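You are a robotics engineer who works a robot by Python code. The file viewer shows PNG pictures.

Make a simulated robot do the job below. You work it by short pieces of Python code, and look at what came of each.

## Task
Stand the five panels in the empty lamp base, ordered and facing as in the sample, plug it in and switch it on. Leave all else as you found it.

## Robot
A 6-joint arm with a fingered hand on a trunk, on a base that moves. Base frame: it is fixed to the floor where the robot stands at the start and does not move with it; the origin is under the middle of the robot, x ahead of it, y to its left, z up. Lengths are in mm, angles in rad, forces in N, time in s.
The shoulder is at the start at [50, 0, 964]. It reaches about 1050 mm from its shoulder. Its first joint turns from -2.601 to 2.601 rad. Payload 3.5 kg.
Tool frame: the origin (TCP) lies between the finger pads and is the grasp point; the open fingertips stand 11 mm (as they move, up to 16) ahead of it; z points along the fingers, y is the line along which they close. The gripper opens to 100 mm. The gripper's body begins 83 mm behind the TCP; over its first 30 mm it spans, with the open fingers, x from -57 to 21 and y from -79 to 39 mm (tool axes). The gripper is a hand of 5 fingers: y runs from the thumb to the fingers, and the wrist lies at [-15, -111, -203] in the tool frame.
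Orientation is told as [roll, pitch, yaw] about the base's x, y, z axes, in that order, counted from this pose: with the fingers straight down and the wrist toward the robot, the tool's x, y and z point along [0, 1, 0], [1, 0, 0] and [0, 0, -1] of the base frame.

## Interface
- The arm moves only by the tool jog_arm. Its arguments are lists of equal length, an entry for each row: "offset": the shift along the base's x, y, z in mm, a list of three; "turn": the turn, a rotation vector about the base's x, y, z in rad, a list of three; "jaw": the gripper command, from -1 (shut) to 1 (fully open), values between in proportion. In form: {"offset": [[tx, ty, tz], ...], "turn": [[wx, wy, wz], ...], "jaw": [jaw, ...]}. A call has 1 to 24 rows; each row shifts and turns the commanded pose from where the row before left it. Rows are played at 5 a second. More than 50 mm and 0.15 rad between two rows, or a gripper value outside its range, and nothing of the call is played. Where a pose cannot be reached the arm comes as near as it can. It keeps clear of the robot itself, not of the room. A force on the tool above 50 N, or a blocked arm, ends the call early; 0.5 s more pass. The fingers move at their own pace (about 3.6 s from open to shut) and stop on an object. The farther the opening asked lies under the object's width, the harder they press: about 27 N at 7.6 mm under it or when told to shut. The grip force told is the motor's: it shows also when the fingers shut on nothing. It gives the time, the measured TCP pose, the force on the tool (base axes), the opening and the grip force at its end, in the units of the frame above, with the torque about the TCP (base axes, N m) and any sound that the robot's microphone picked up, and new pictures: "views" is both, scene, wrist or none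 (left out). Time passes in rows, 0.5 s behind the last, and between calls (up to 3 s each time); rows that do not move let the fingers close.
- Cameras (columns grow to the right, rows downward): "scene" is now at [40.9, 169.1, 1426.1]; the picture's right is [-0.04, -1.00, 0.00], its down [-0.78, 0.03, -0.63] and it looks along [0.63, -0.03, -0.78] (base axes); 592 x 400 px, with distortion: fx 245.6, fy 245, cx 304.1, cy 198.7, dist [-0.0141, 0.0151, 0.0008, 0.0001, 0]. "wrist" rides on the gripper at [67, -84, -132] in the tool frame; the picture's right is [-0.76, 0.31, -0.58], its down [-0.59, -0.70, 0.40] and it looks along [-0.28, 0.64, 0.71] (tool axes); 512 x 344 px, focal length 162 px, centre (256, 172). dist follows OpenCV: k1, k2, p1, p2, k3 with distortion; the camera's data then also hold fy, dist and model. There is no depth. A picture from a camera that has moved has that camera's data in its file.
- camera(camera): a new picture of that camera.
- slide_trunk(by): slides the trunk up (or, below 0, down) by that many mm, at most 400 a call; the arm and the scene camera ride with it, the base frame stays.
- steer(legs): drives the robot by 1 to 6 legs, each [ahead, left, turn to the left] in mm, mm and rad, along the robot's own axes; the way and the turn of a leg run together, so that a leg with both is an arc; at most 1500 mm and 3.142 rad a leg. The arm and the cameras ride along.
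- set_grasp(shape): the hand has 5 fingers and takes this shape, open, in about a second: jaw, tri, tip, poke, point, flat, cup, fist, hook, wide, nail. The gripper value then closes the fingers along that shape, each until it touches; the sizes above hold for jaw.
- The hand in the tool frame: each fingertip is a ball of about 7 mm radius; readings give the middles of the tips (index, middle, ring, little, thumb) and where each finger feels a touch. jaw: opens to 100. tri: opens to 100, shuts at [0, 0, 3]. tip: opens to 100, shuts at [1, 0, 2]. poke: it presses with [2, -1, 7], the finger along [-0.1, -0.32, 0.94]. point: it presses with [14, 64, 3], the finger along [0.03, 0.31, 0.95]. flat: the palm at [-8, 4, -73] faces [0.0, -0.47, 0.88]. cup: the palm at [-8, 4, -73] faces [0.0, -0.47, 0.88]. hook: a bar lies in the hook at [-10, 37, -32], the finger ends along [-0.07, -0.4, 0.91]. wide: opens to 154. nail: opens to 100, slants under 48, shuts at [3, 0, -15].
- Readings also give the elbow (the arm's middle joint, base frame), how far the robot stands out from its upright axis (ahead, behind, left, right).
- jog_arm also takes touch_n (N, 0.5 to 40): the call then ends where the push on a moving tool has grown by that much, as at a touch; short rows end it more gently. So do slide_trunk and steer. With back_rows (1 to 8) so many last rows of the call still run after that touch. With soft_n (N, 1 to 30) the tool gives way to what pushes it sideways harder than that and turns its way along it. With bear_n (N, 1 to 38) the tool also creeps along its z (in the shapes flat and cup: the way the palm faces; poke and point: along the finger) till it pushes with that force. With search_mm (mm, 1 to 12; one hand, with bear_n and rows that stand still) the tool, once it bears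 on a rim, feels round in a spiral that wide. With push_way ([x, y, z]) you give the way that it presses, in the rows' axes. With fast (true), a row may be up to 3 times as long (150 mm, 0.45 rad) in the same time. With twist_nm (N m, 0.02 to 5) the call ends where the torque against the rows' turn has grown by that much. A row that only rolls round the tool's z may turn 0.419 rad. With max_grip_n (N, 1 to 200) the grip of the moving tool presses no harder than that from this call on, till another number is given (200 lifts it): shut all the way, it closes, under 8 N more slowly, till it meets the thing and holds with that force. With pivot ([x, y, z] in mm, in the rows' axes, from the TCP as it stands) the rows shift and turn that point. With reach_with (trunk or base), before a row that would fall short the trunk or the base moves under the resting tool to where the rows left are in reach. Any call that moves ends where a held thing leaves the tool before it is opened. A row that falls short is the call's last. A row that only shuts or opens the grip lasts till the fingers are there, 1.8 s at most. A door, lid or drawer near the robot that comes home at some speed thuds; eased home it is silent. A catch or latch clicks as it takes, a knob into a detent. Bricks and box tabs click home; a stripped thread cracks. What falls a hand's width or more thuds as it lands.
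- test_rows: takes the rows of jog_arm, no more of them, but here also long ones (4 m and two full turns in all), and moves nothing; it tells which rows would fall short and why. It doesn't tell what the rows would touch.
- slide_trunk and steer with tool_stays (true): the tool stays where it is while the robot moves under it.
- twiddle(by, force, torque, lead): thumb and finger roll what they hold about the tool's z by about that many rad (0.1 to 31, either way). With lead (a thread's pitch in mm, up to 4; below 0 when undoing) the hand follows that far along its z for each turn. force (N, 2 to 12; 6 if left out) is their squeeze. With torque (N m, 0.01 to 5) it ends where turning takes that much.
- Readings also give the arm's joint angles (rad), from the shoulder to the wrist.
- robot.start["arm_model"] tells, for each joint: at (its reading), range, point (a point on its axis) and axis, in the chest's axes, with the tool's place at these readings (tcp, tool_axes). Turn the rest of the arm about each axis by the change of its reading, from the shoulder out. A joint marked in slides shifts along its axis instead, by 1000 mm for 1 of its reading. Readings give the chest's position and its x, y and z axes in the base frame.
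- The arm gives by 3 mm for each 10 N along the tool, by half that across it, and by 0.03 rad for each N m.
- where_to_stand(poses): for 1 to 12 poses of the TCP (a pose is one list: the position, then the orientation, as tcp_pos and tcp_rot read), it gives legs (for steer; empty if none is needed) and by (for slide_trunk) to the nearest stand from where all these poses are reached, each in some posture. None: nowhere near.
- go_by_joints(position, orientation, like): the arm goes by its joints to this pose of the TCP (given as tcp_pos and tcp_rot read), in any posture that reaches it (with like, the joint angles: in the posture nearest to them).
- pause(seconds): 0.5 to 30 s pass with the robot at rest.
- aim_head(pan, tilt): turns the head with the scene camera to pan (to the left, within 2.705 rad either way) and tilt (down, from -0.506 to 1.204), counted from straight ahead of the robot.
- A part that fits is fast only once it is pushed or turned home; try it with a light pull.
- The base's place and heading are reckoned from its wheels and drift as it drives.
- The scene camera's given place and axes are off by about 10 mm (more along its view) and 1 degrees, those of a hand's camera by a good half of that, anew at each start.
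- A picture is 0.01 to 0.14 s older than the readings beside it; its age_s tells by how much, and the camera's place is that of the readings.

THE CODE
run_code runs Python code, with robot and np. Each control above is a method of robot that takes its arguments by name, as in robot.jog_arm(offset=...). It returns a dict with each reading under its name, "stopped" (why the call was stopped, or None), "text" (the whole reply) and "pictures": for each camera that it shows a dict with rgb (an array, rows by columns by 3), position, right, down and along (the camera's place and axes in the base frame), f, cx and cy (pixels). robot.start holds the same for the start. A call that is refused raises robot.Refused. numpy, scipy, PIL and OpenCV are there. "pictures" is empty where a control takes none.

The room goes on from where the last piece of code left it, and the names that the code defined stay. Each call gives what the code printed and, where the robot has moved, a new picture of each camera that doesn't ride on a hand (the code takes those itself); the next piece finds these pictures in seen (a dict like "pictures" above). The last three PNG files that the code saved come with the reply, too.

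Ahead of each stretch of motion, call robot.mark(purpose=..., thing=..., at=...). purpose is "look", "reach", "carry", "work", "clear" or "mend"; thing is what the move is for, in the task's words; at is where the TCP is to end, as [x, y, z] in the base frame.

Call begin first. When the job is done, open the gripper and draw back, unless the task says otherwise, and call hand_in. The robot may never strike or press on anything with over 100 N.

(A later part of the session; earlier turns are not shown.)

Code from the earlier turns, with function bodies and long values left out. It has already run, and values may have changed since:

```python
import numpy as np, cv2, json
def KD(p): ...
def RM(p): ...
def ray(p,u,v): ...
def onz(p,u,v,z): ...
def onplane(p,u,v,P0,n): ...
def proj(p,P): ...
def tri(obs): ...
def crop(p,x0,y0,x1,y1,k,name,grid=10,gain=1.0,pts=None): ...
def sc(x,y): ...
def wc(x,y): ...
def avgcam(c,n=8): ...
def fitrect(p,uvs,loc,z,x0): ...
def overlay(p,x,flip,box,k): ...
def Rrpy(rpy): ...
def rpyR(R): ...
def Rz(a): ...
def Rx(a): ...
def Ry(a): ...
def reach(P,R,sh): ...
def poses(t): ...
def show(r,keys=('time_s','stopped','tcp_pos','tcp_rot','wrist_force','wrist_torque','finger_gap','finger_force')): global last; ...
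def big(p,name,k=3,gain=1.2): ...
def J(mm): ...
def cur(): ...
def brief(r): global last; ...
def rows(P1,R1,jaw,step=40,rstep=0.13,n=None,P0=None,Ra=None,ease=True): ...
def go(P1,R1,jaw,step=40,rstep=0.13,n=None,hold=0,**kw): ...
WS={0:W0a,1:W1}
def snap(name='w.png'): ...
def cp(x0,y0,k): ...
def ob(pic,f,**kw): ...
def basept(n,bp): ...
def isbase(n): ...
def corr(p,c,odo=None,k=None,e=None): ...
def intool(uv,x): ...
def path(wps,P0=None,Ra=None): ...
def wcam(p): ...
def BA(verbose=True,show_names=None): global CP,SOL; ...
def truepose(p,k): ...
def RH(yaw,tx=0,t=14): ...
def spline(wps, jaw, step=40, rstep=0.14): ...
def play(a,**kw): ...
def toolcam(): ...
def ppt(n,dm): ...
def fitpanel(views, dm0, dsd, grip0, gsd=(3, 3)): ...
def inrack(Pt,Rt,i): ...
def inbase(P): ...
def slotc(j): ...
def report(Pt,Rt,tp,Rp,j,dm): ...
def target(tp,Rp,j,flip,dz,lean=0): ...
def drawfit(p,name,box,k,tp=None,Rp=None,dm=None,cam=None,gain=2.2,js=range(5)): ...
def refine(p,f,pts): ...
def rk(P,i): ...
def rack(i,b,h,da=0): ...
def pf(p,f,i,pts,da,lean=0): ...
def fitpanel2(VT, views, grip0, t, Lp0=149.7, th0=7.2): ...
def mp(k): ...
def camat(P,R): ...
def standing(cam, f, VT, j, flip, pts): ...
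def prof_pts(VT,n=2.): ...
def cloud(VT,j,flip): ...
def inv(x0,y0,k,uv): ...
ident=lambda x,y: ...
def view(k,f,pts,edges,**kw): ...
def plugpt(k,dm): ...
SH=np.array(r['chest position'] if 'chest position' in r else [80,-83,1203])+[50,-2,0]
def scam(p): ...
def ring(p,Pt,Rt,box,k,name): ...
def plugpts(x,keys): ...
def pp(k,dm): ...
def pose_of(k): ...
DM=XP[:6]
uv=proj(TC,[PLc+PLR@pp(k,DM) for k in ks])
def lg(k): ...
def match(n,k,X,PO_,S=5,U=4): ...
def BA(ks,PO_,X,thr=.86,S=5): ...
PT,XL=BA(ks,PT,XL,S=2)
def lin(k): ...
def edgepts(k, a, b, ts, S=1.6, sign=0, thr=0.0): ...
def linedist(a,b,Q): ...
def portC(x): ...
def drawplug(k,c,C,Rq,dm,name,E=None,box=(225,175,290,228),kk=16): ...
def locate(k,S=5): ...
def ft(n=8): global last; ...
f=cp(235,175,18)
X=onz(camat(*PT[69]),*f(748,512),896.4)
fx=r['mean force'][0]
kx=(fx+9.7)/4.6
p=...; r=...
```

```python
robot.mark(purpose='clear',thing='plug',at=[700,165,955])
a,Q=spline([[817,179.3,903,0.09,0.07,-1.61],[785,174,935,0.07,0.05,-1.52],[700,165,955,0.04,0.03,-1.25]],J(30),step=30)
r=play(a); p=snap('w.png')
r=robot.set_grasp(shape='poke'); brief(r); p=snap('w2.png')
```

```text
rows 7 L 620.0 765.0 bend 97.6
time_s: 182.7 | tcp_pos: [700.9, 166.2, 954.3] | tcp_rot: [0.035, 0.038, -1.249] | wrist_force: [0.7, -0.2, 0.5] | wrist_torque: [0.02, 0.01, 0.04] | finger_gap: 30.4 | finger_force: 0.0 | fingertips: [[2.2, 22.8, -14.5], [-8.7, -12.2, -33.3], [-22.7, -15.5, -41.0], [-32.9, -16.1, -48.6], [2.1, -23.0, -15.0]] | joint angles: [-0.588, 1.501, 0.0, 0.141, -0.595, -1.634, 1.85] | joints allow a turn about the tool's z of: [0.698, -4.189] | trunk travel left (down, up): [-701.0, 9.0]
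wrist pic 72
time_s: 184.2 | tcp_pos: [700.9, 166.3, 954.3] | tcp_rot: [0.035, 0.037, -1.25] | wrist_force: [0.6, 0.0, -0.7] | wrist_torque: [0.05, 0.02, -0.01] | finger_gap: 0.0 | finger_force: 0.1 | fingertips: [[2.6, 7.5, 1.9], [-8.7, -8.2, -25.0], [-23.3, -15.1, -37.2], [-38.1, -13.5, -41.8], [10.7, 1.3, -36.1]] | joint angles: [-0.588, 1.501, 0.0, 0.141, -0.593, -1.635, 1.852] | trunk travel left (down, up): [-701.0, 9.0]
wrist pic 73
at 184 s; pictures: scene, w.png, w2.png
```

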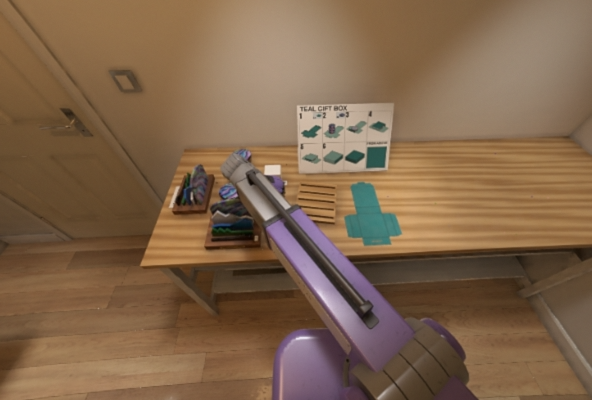

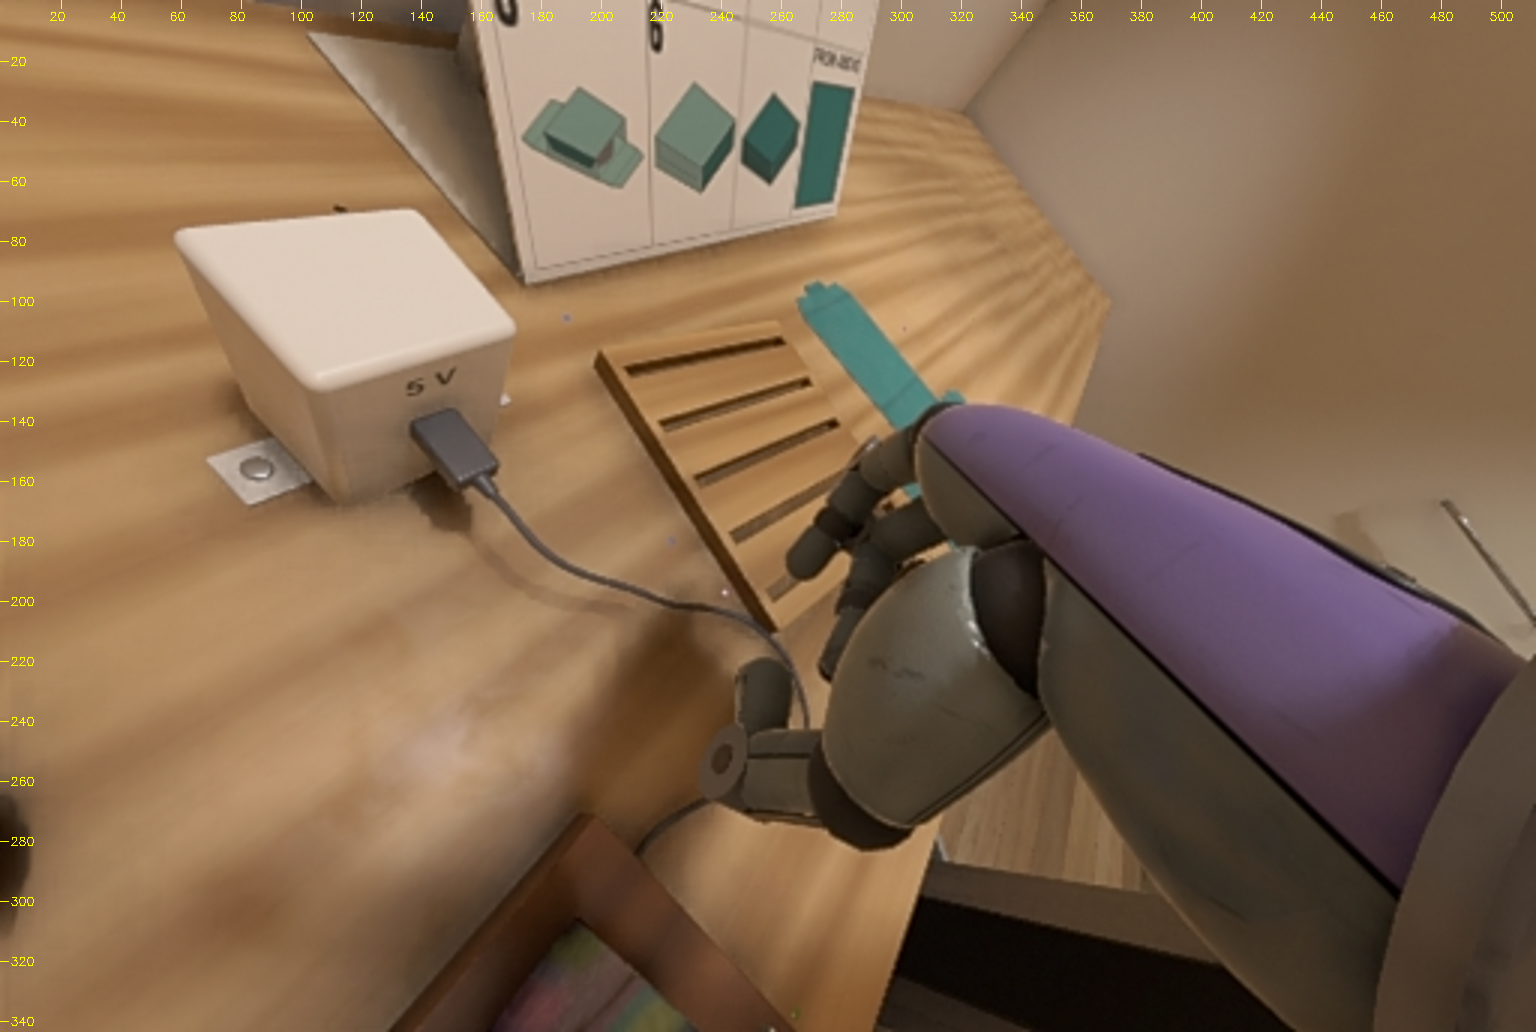

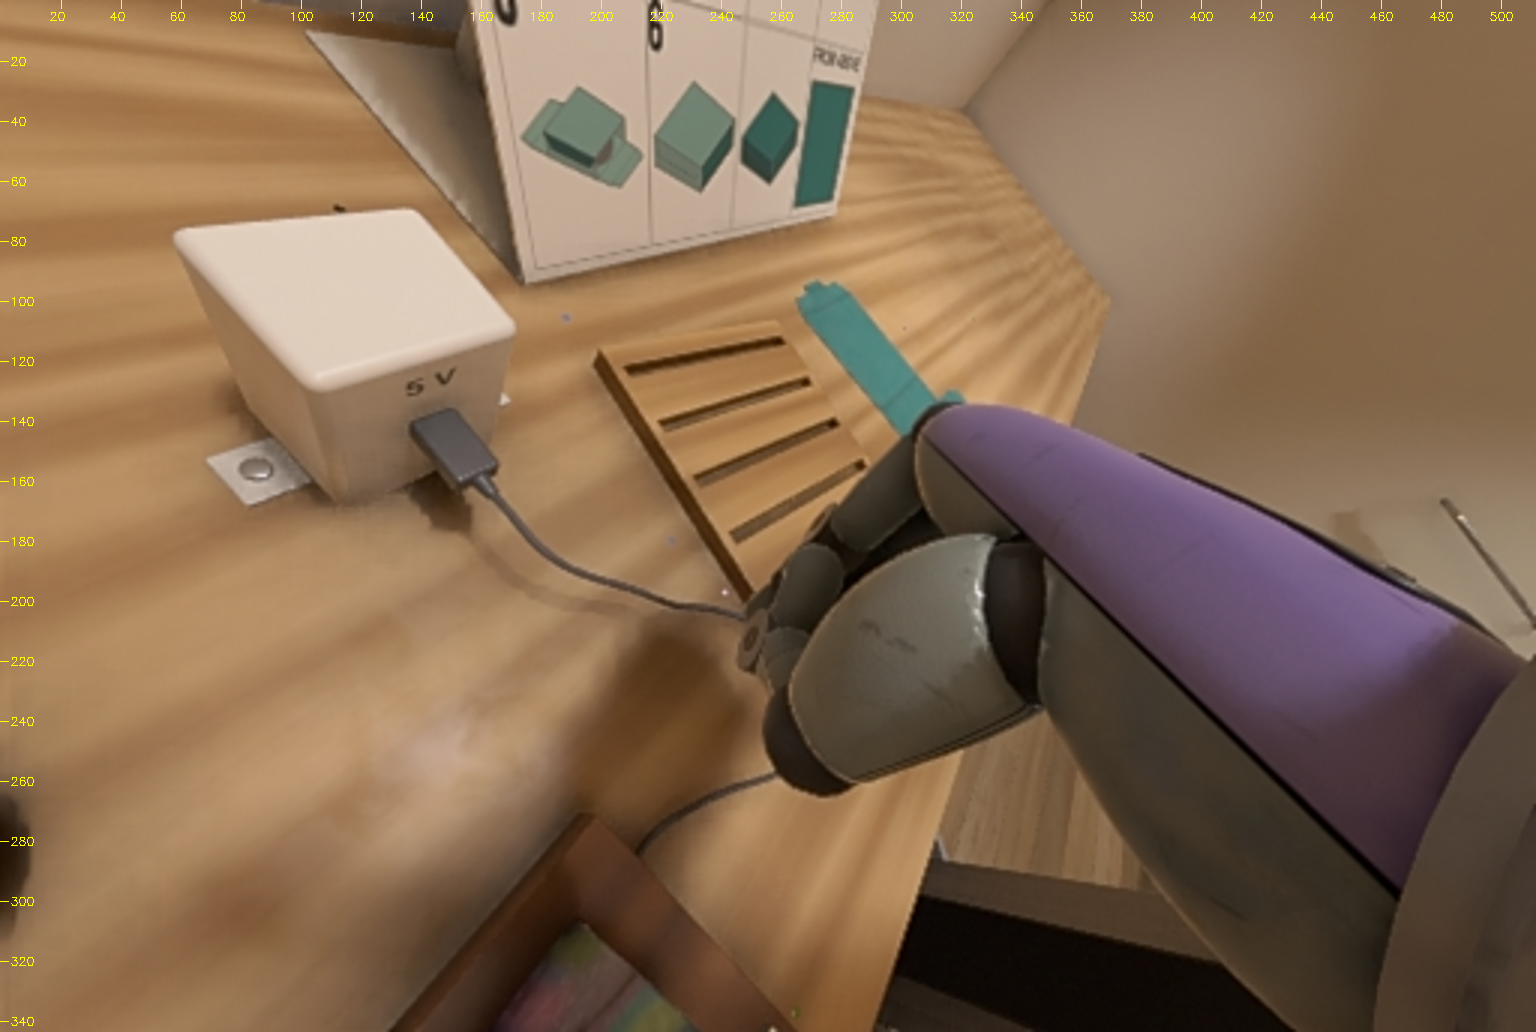

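```python
S_off=avgcam('scene',4); crop(S_off,160,140,320,270,7,'s.png',grid=20)
BOX=[((565,244,871),(576,397,910)),((587,244,871),(598,397,930)),((609,244,871),(620,397,945)),((631,244,871),(642,397,965)),((653,244,871),(664,397,998))]
SPH=[((2.6,7.5,1.9),8),((4,16,-20),9),((-8.7,-8.2,-25),8),((-23,-15,-37),8),((10.7,1.3,-36),9),((12,-22,-45),12),((8,-35,-65),18),((0,-35,-95),25),((5,25,-50),12),((-15,-60,-140),45),((-15,-111,-203),45),((65,-75,-129),28)]
def clr(P,R):
    out=[]
    for c_,r0 in SPH:
        w=P+R@np.array(c_,float); out.append(min(np.linalg.norm(w-np.clip(w,lo,hi)) for lo,hi in BOX)-r0)
    return np.array(out)
BT=np.array([571.0,231.6,878.])
for yaw in (-35,-45,-55):
  for tx,t in ((0,0),(0,-8),(8,-5),(-8,-5)):
    R=RH(np.radians(yaw),tx,t); P=BT+[0,0,7-4]-R@np.array([2.6,7.5,1.9]); print(yaw,tx,t,P.round(1),np.round(reach(P,R,SH),2),clr(P,R).round())
```

```text
-35 0 0 [563.4 233.8 882.9] [513.07   1.31] [  4.   7.  10.  27.   0.  10.  28.  46.   9.  79. 154.  67.]
-35 0 -8 [563.2 233.6 882.5] [486.91   1.18] [  4.  10.  14.  31.   3.  13.  31.  51.  15.  84. 161.  79.]
-35 8 -5 [563.1 233.7 881.6] [498.84   1.25] [  4.   7.  14.  31.  -1.  13.  30.  51.  10.  84. 160.  73.]
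-35 -8 -5 [563.5 233.5 883.7] [497.57   1.22] [  4.  11.  12.  29.   4.  12.  30.  45.  16.  78. 156.  74.]
-45 0 0 [563.9 235.1 882.9] [533.1    1.42] [  4.   9.   8.  25.   0.   8.  25.  43.  11.  75. 147.  57.]
-45 0 -8 [563.7 234.9 882.5] [506.66   1.3 ] [  4.  11.  12.  29.   2.  11.  29.  49.  17.  82. 156.  71.]
-45 8 -5 [563.6 235.1 881.6] [523.37   1.39] [  4.   8.  11.  29.  -1.   9.  26.  48.  12.  81. 152.  62.]
-45 -8 -5 [564.  234.7 883.7] [512.16   1.32] [  4.  12.  10.  27.   4.  11.  28.  43.  19.  77. 152.  64.]
-55 0 0 [564.6 236.3 882.9] [553.49   1.53] [  4.  10.   6.  23.   0.   6.  22.  39.  14.  71. 139.  45.]
-55 0 -8 [564.4 236.1 882.5] [527.69   1.42] [  4.  11.   9.  27.   2.   9.  26.  46.  19.  78. 149.  61.]
-55 8 -5 [564.3 236.3 881.6] [548.57   1.52] [  4.   8.   9.  26.  -1.   5.  22.  45.  13.  75. 141.  52.]
-55 -8 -5 [564.6 235.9 883.7] [527.9    1.41] [  4.  13.   8.  25.   4.  10.  24.  42.  22.  75. 146.  54.]
at 184 s; pictures: s.png
```

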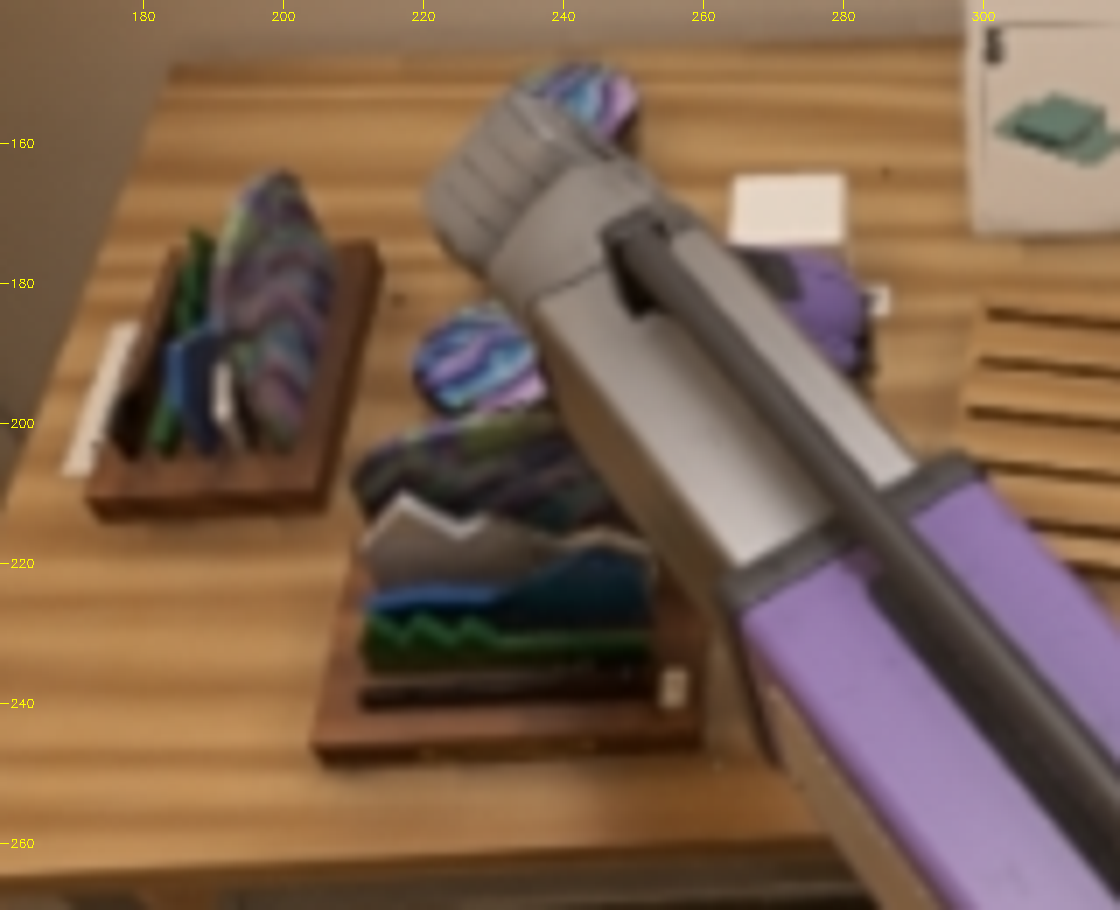

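```python
Rb=RH(np.radians(-50),-8,-9); Pb=BT+[0,0,7]-Rb@np.array([2.6,7.5,1.9]); eb=np.array(rpyR(Rb)); print(Pb,eb,reach(Pb,Rb,SH),clr(Pb-[0,0,4],Rb).round())
e0=np.array(last['tcp_rot'])
a,Q=spline([[620,185,950,*(e0+(eb-e0)*.6)],[*(Pb+[6,-14,45]),*(e0+(eb-e0)*.95)],[*(Pb+[0,-2,20]),*eb]],1,step=32)
print([clr(q[:3],Rrpy(q[3:])).min().round() for q in Q])
t_=robot.test_rows(**a); print(t_['text'])
```

```text
[564.163 235.291 887.499] [ 0.157  0.14  -0.873] (np.float64(506.073274241276), np.float64(1.310256587443942)) [  4.  14.  11.  28.   6.  12.  29.  45.  23.  78. 154.  67.]
rows 7 L 497.0 622.0 bend 93.6
[np.float64(42.0), np.float64(35.0), np.float64(31.0), np.float64(38.0), np.float64(43.0), np.float64(30.0), np.float64(14.0), np.float64(6.0)]
every row is in reach
fingertips at the last pose, as now bent (base frame): [[570.0, 229.0, 907.0], [551.0, 228.0, 932.0], [534.0, 221.0, 943.0], [524.0, 211.0, 945.0], [571.0, 230.0, 945.0]]
at 184 s; pictures: scene
```

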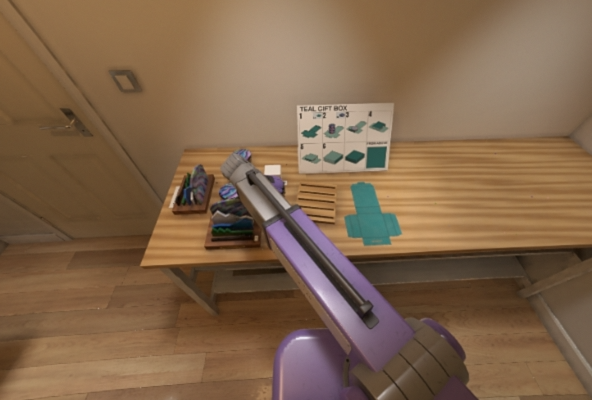

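```python
robot.mark(purpose='reach',thing='lamp switch',at=Pb.round(1).tolist())
r=play(a); p=snap('w.png'); P,R=cur(); c=camat(P,R)
tip=P+R@np.array(last['fingertips'][0]); print(tip)
crop(p,170,140,300,250,9,'c.png',gain=1.6,pts=proj(c,[SOL[n] for n in ('btnFL','btnFR','btnBL','btnBR')]+[tip]))
```

```text
time_s: 186.1 | tcp_pos: [562.8, 232.4, 908.5] | tcp_rot: [0.16, 0.135, -0.882] | wrist_force: [-0.4, -0.4, -0.1] | wrist_torque: [-0.02, 0.0, -0.01] | finger_gap: 0.0 | finger_force: 0.1 | fingertips: [[2.8, 0.6, -0.1], [-9.6, -11.5, -31.7], [-23.1, -17.2, -41.5], [-35.6, -16.9, -47.9], [6.7, -3.2, -39.3]] | joint angles: [-0.799, 1.4, 0.0, 0.019, -0.538, -1.347, 1.848] | joints allow a turn about the tool's z of: [1.396, 0.0] | trunk travel left (down, up): [-701.0, 9.0]
wrist pic 74
[565.346 233.631 908.959]
at 186 s; pictures: scene, w.png, c.png
```

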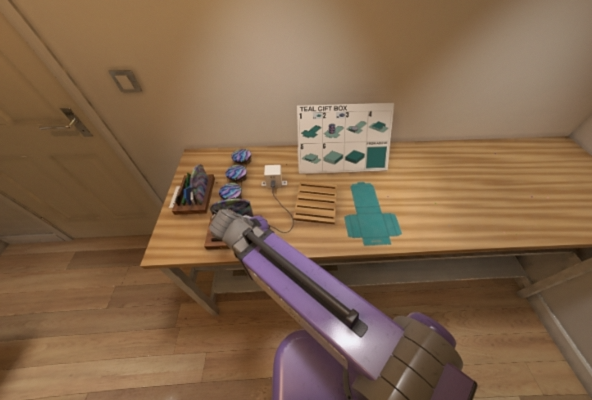

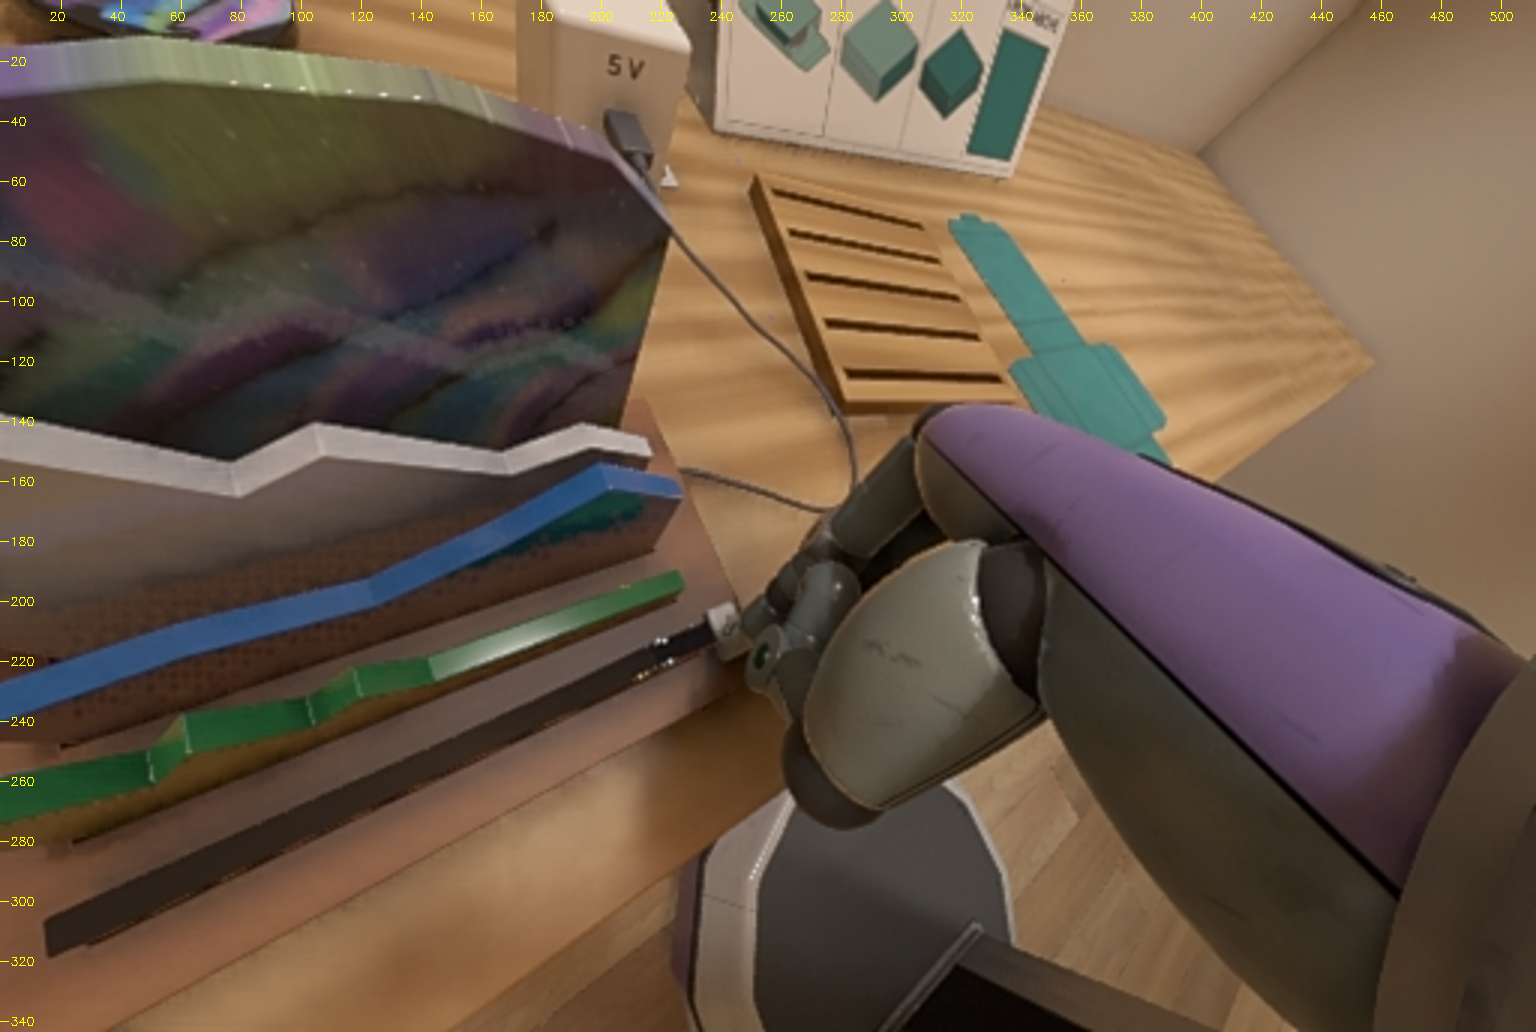

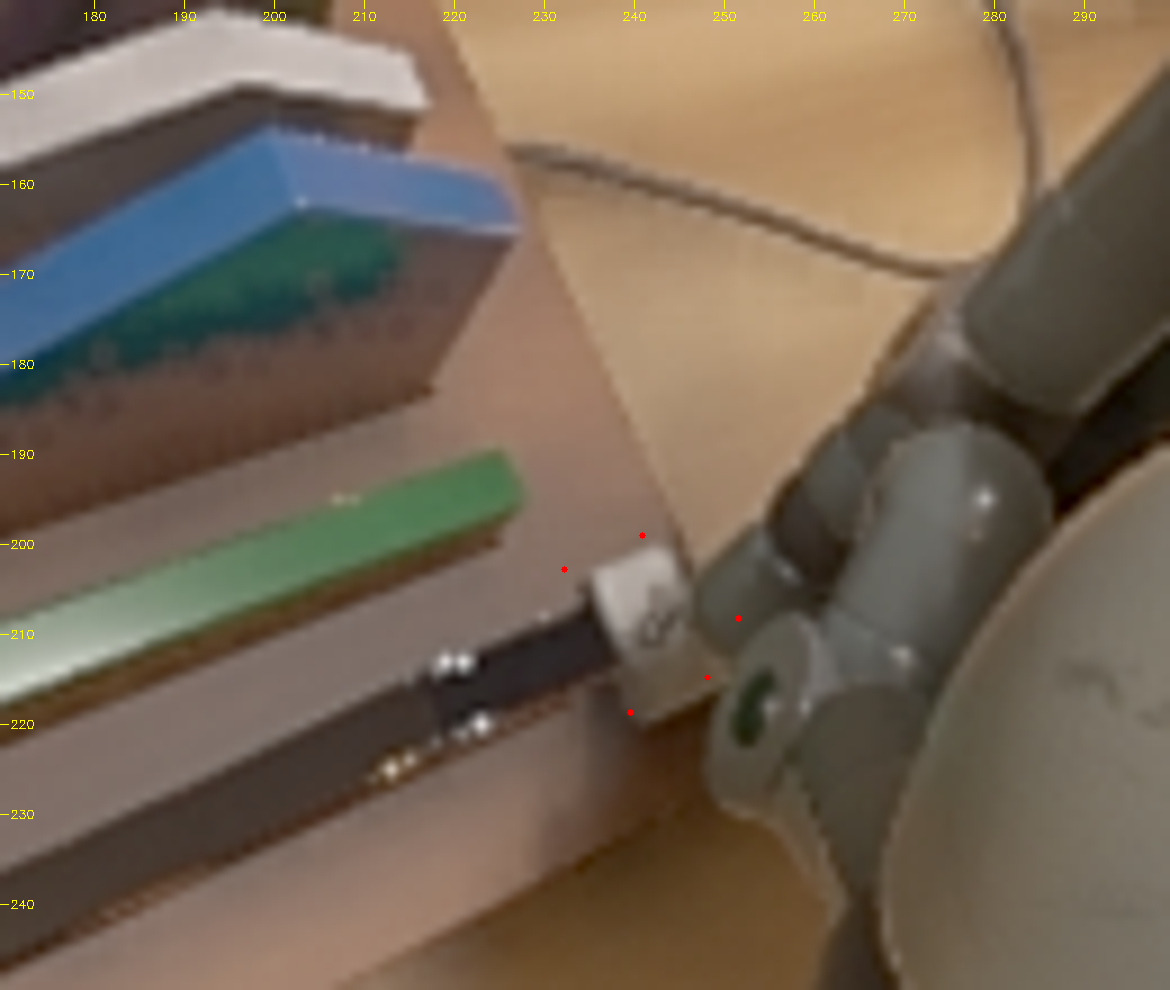

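```python
f=cp(170,140,9); Bc=np.mean([onz(c,*f(*q),878) for q in ((590,567),(665,543),(645,727),(728,688))],0); print(Bc)
W_off=WS[74]
aim=np.array([Bc[0],Bc[1]+0.3,878+7+4]); dv=aim-tip; print(dv)
assert abs(dv[0])<8 and abs(dv[1])<6
r=robot.jog_arm(offset=[[dv[0]*.6,dv[1]*.6,dv[2]*.35],[dv[0]*.4,dv[1]*.4,dv[2]*.4],[0,0,dv[2]*.25]],turn=[[0,0,0]]*3,jaw=[1]*3); brief(r)
robot.mark(purpose='work',thing='lamp switch',at=(np.array(last['tcp_pos'])-[0,0,7]).round(1).tolist())
r=robot.jog_arm(offset=[[0,0,-2]]*7+[[0,0,8],[0,-1,12]],turn=[[0,0,0]]*9,jaw=[1]*9,touch_n=8,back_rows=2); brief(r)
p=snap('w.png'); crop(p,170,140,300,250,9,'c.png',gain=1.6)
```

```text
[569.224 229.863 878.   ]
[  3.878  -3.469 -19.959]
time_s: 187.0 | tcp_pos: [566.6, 229.6, 888.7] | tcp_rot: [0.157, 0.137, -0.871] | wrist_force: [-0.5, -0.2, -0.6] | wrist_torque: [0.03, 0.01, -0.02] | finger_gap: 0.0 | finger_force: 0.1 | fingertips: [[2.8, 0.6, -0.1], [-9.6, -11.5, -31.7], [-23.1, -17.2, -41.5], [-35.6, -16.9, -47.9], [6.7, -3.2, -39.3]] | joint angles: [-0.787, 1.361, 0.0, 0.023, -0.541, -1.307, 1.85] | joints allow a turn about the tool's z of: [1.396, -0.175] | trunk travel left (down, up): [-701.0, 9.0]
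time_s: 189.8 | tcp_pos: [567.1, 227.2, 901.6] | tcp_rot: [0.157, 0.137, -0.871] | wrist_force: [-0.6, 0.2, 0.1] | wrist_torque: [0.01, 0.01, -0.01] | finger_gap: 0.0 | finger_force: 0.0 | fingertips: [[2.8, 0.6, -0.1], [-9.6, -11.5, -31.7], [-23.1, -17.2, -41.5], [-35.6, -16.9, -47.9], [6.7, -3.2, -39.3]] | joint angles: [-0.787, 1.386, 0.0, 0.019, -0.538, -1.326, 1.838] | joints allow a turn about the tool's z of: [1.396, 0.0] | a touch in row 7; it went on from row 8 | trunk travel left (down, up): [-701.0, 9.0] | heard: click
wrist pic 75
at 190 s; pictures: scene, w.png, c.png
```

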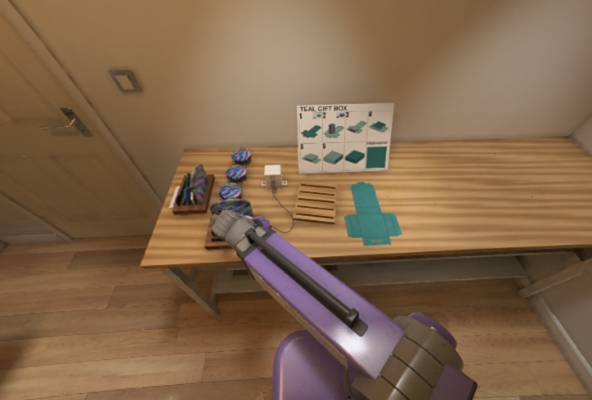

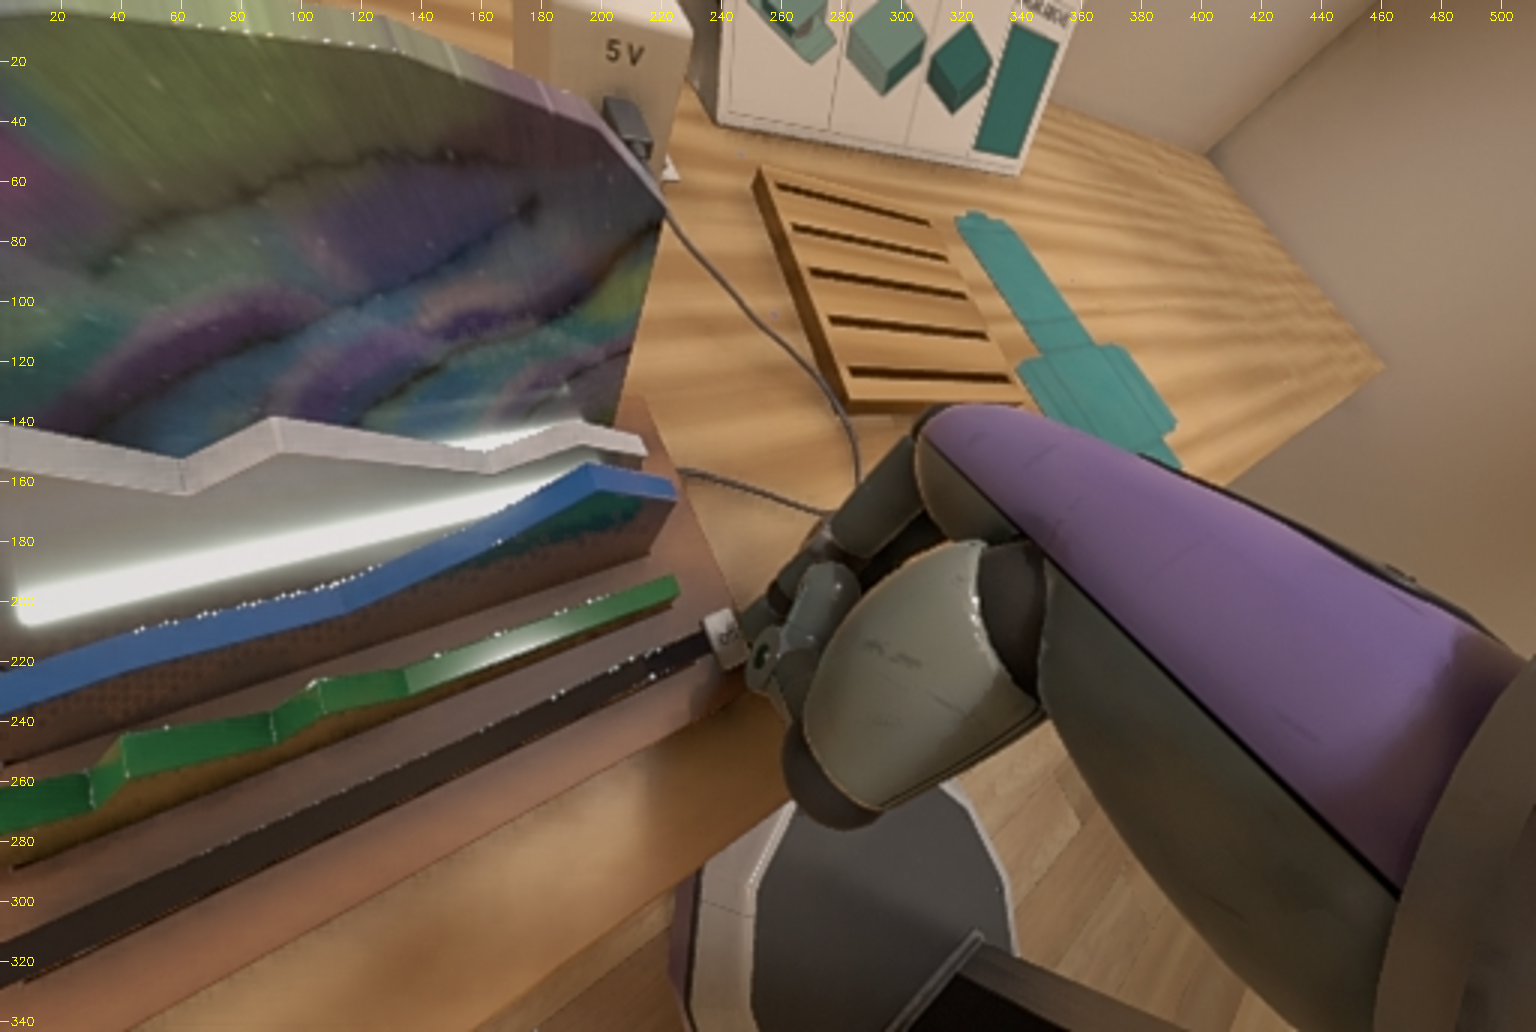

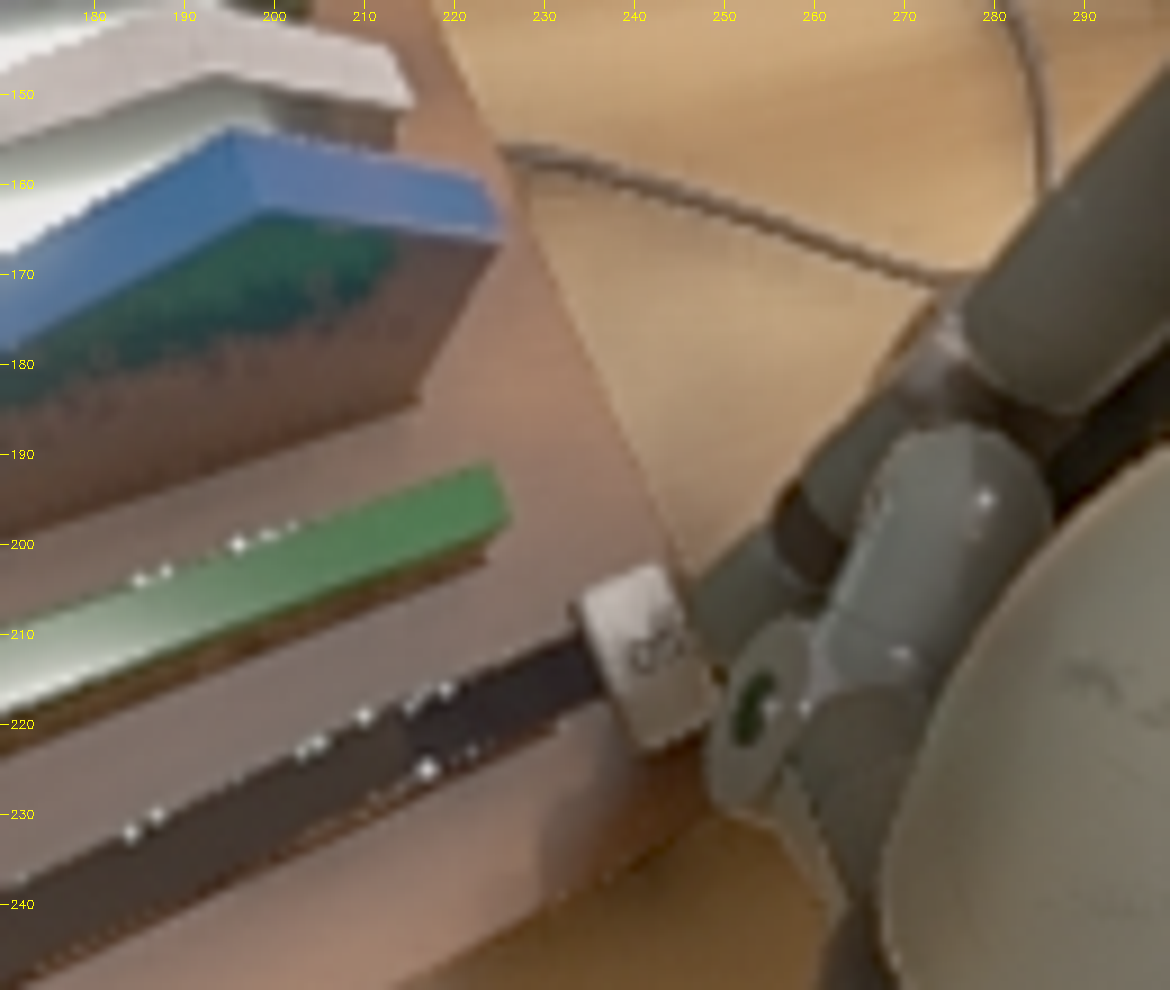

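```python
robot.mark(purpose='clear',thing='lamp',at=[600,-20,1030])
e0=np.array(last['tcp_rot'])
a,Q=spline([[574,212,935,*e0],[595,130,1000,0.08,0.08,-1.0],[630,-20,1030,0.0,0.0,-1.2]],1,step=40)
print([clr(q[:3],Rrpy(q[3:])).min().round() for q in Q])
t_=robot.test_rows(**a); print(t_['text'])
if t_['text'].startswith('every row'):
    robot.mark(purpose='clear',thing='lamp',at=[630,-20,1030])
    r=play(a); r=robot.set_grasp(shape='jaw'); brief(r)
    p=snap('w.png'); s=avgcam('scene',4); crop(s,160,120,420,270,6,'s.png',grid=20)
    crop(robot.start['pictures']['scene'],160,120,420,270,6,'s0.png',grid=20)
```

```text
rows 9 L 473.0 500.0 bend 92.0
[np.float64(12.0), np.float64(20.0), np.float64(43.0), np.float64(74.0), np.float64(102.0), np.float64(128.0), np.float64(150.0), np.float64(171.0), np.float64(194.0), np.float64(207.0)]
would fall short: row 4, 5, 6, 7 (row 4: joint 3 at its end (1 is at the shoulder); short by 39.0 mm and 0.07 rad; the last pose is in reach with the trunk moved by -100.0 mm; with reach_with the robot looks for a place from which the rows are in reach)
fingertips at the last pose, as now bent (base frame): [[634.0, -20.0, 1029.0], [618.0, -11.0, 1061.0], [603.0, -12.0, 1070.0], [592.0, -17.0, 1077.0], [635.0, -14.0, 1068.0]]
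at 190 s; pictures: scene
```

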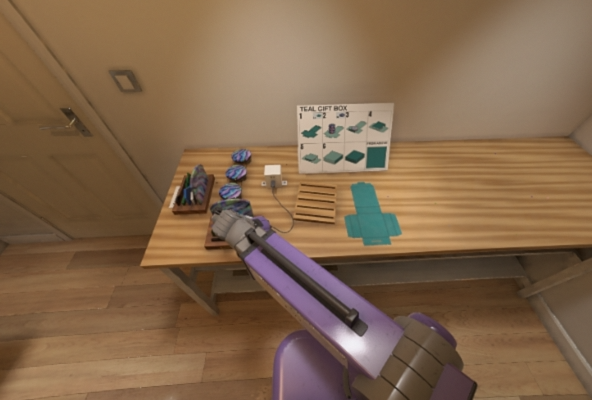

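```python
a,Q=spline([[578,212,935,0.14,0.13,-0.9],[622,130,1000,0.06,0.06,-1.05],[655,-40,1020,0.0,0.0,-1.2]],1,step=40)
print([clr(q[:3],Rrpy(q[3:])).min().round() for q in Q])
t_=robot.test_rows(**a); print(t_['text'])
if t_['text'].startswith('every row'):
    robot.mark(purpose='clear',thing='lamp',at=[655,-40,1020])
    r=play(a); r=robot.set_grasp(shape='jaw'); brief(r)
    p=snap('w.png'); s=avgcam('scene',4); crop(s,160,120,420,270,6,'s.png',grid=20)
    big(robot.start['pictures']['scene'],'s0.png')
```

```text
rows 10 L 492.0 508.0 bend 91.1
[np.float64(12.0), np.float64(19.0), np.float64(40.0), np.float64(65.0), np.float64(80.0), np.float64(106.0), np.float64(133.0), np.float64(153.0), np.float64(176.0), np.float64(202.0), np.float64(216.0)]
every row is in reach
fingertips at the last pose, as now bent (base frame): [[659.0, -40.0, 1019.0], [642.0, -31.0, 1051.0], [628.0, -31.0, 1060.0], [617.0, -37.0, 1067.0], [660.0, -34.0, 1058.0]]
time_s: 192.3 | tcp_pos: [654.9, -38.3, 1020.0] | tcp_rot: [0.002, 0.007, -1.203] | wrist_force: [0.9, 0.3, -0.2] | wrist_torque: [-0.02, 0.02, -0.01] | finger_gap: 0.0 | finger_force: 0.1 | fingertips: [[2.8, 0.6, -0.1], [-9.6, -11.5, -31.7], [-23.1, -17.2, -41.5], [-35.6, -16.9, -47.9], [6.7, -3.2, -39.3]] | joint angles: [-0.298, 1.607, 0.0, 0.012, -0.637, -1.557, 1.494] | joints allow a turn about the tool's z of: [0.698, 0.0] | trunk travel left (down, up): [-701.0, 9.0]
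time_s: 193.2 | tcp_pos: [654.9, -38.0, 1019.9] | tcp_rot: [0.0, 0.004, -1.206] | wrist_force: [0.4, 0.6, 0.0] | wrist_torque: [0.0, 0.0, 0.0] | finger_gap: 97.6 | finger_force: 0.1 | fingertips: [[6.1, 54.8, 0.3], [-11.5, 53.6, 3.8], [-26.6, 47.6, 2.4], [-43.9, 45.7, -17.0], [-0.2, -55.1, 2.8]] | joint angles: [-0.3, 1.607, 0.0, 0.012, -0.639, -1.557, 1.497] | trunk travel left (down, up): [-701.0, 9.0]
wrist pic 76
at 193 s; pictures: scene, w.png, s.png, s0.png
```

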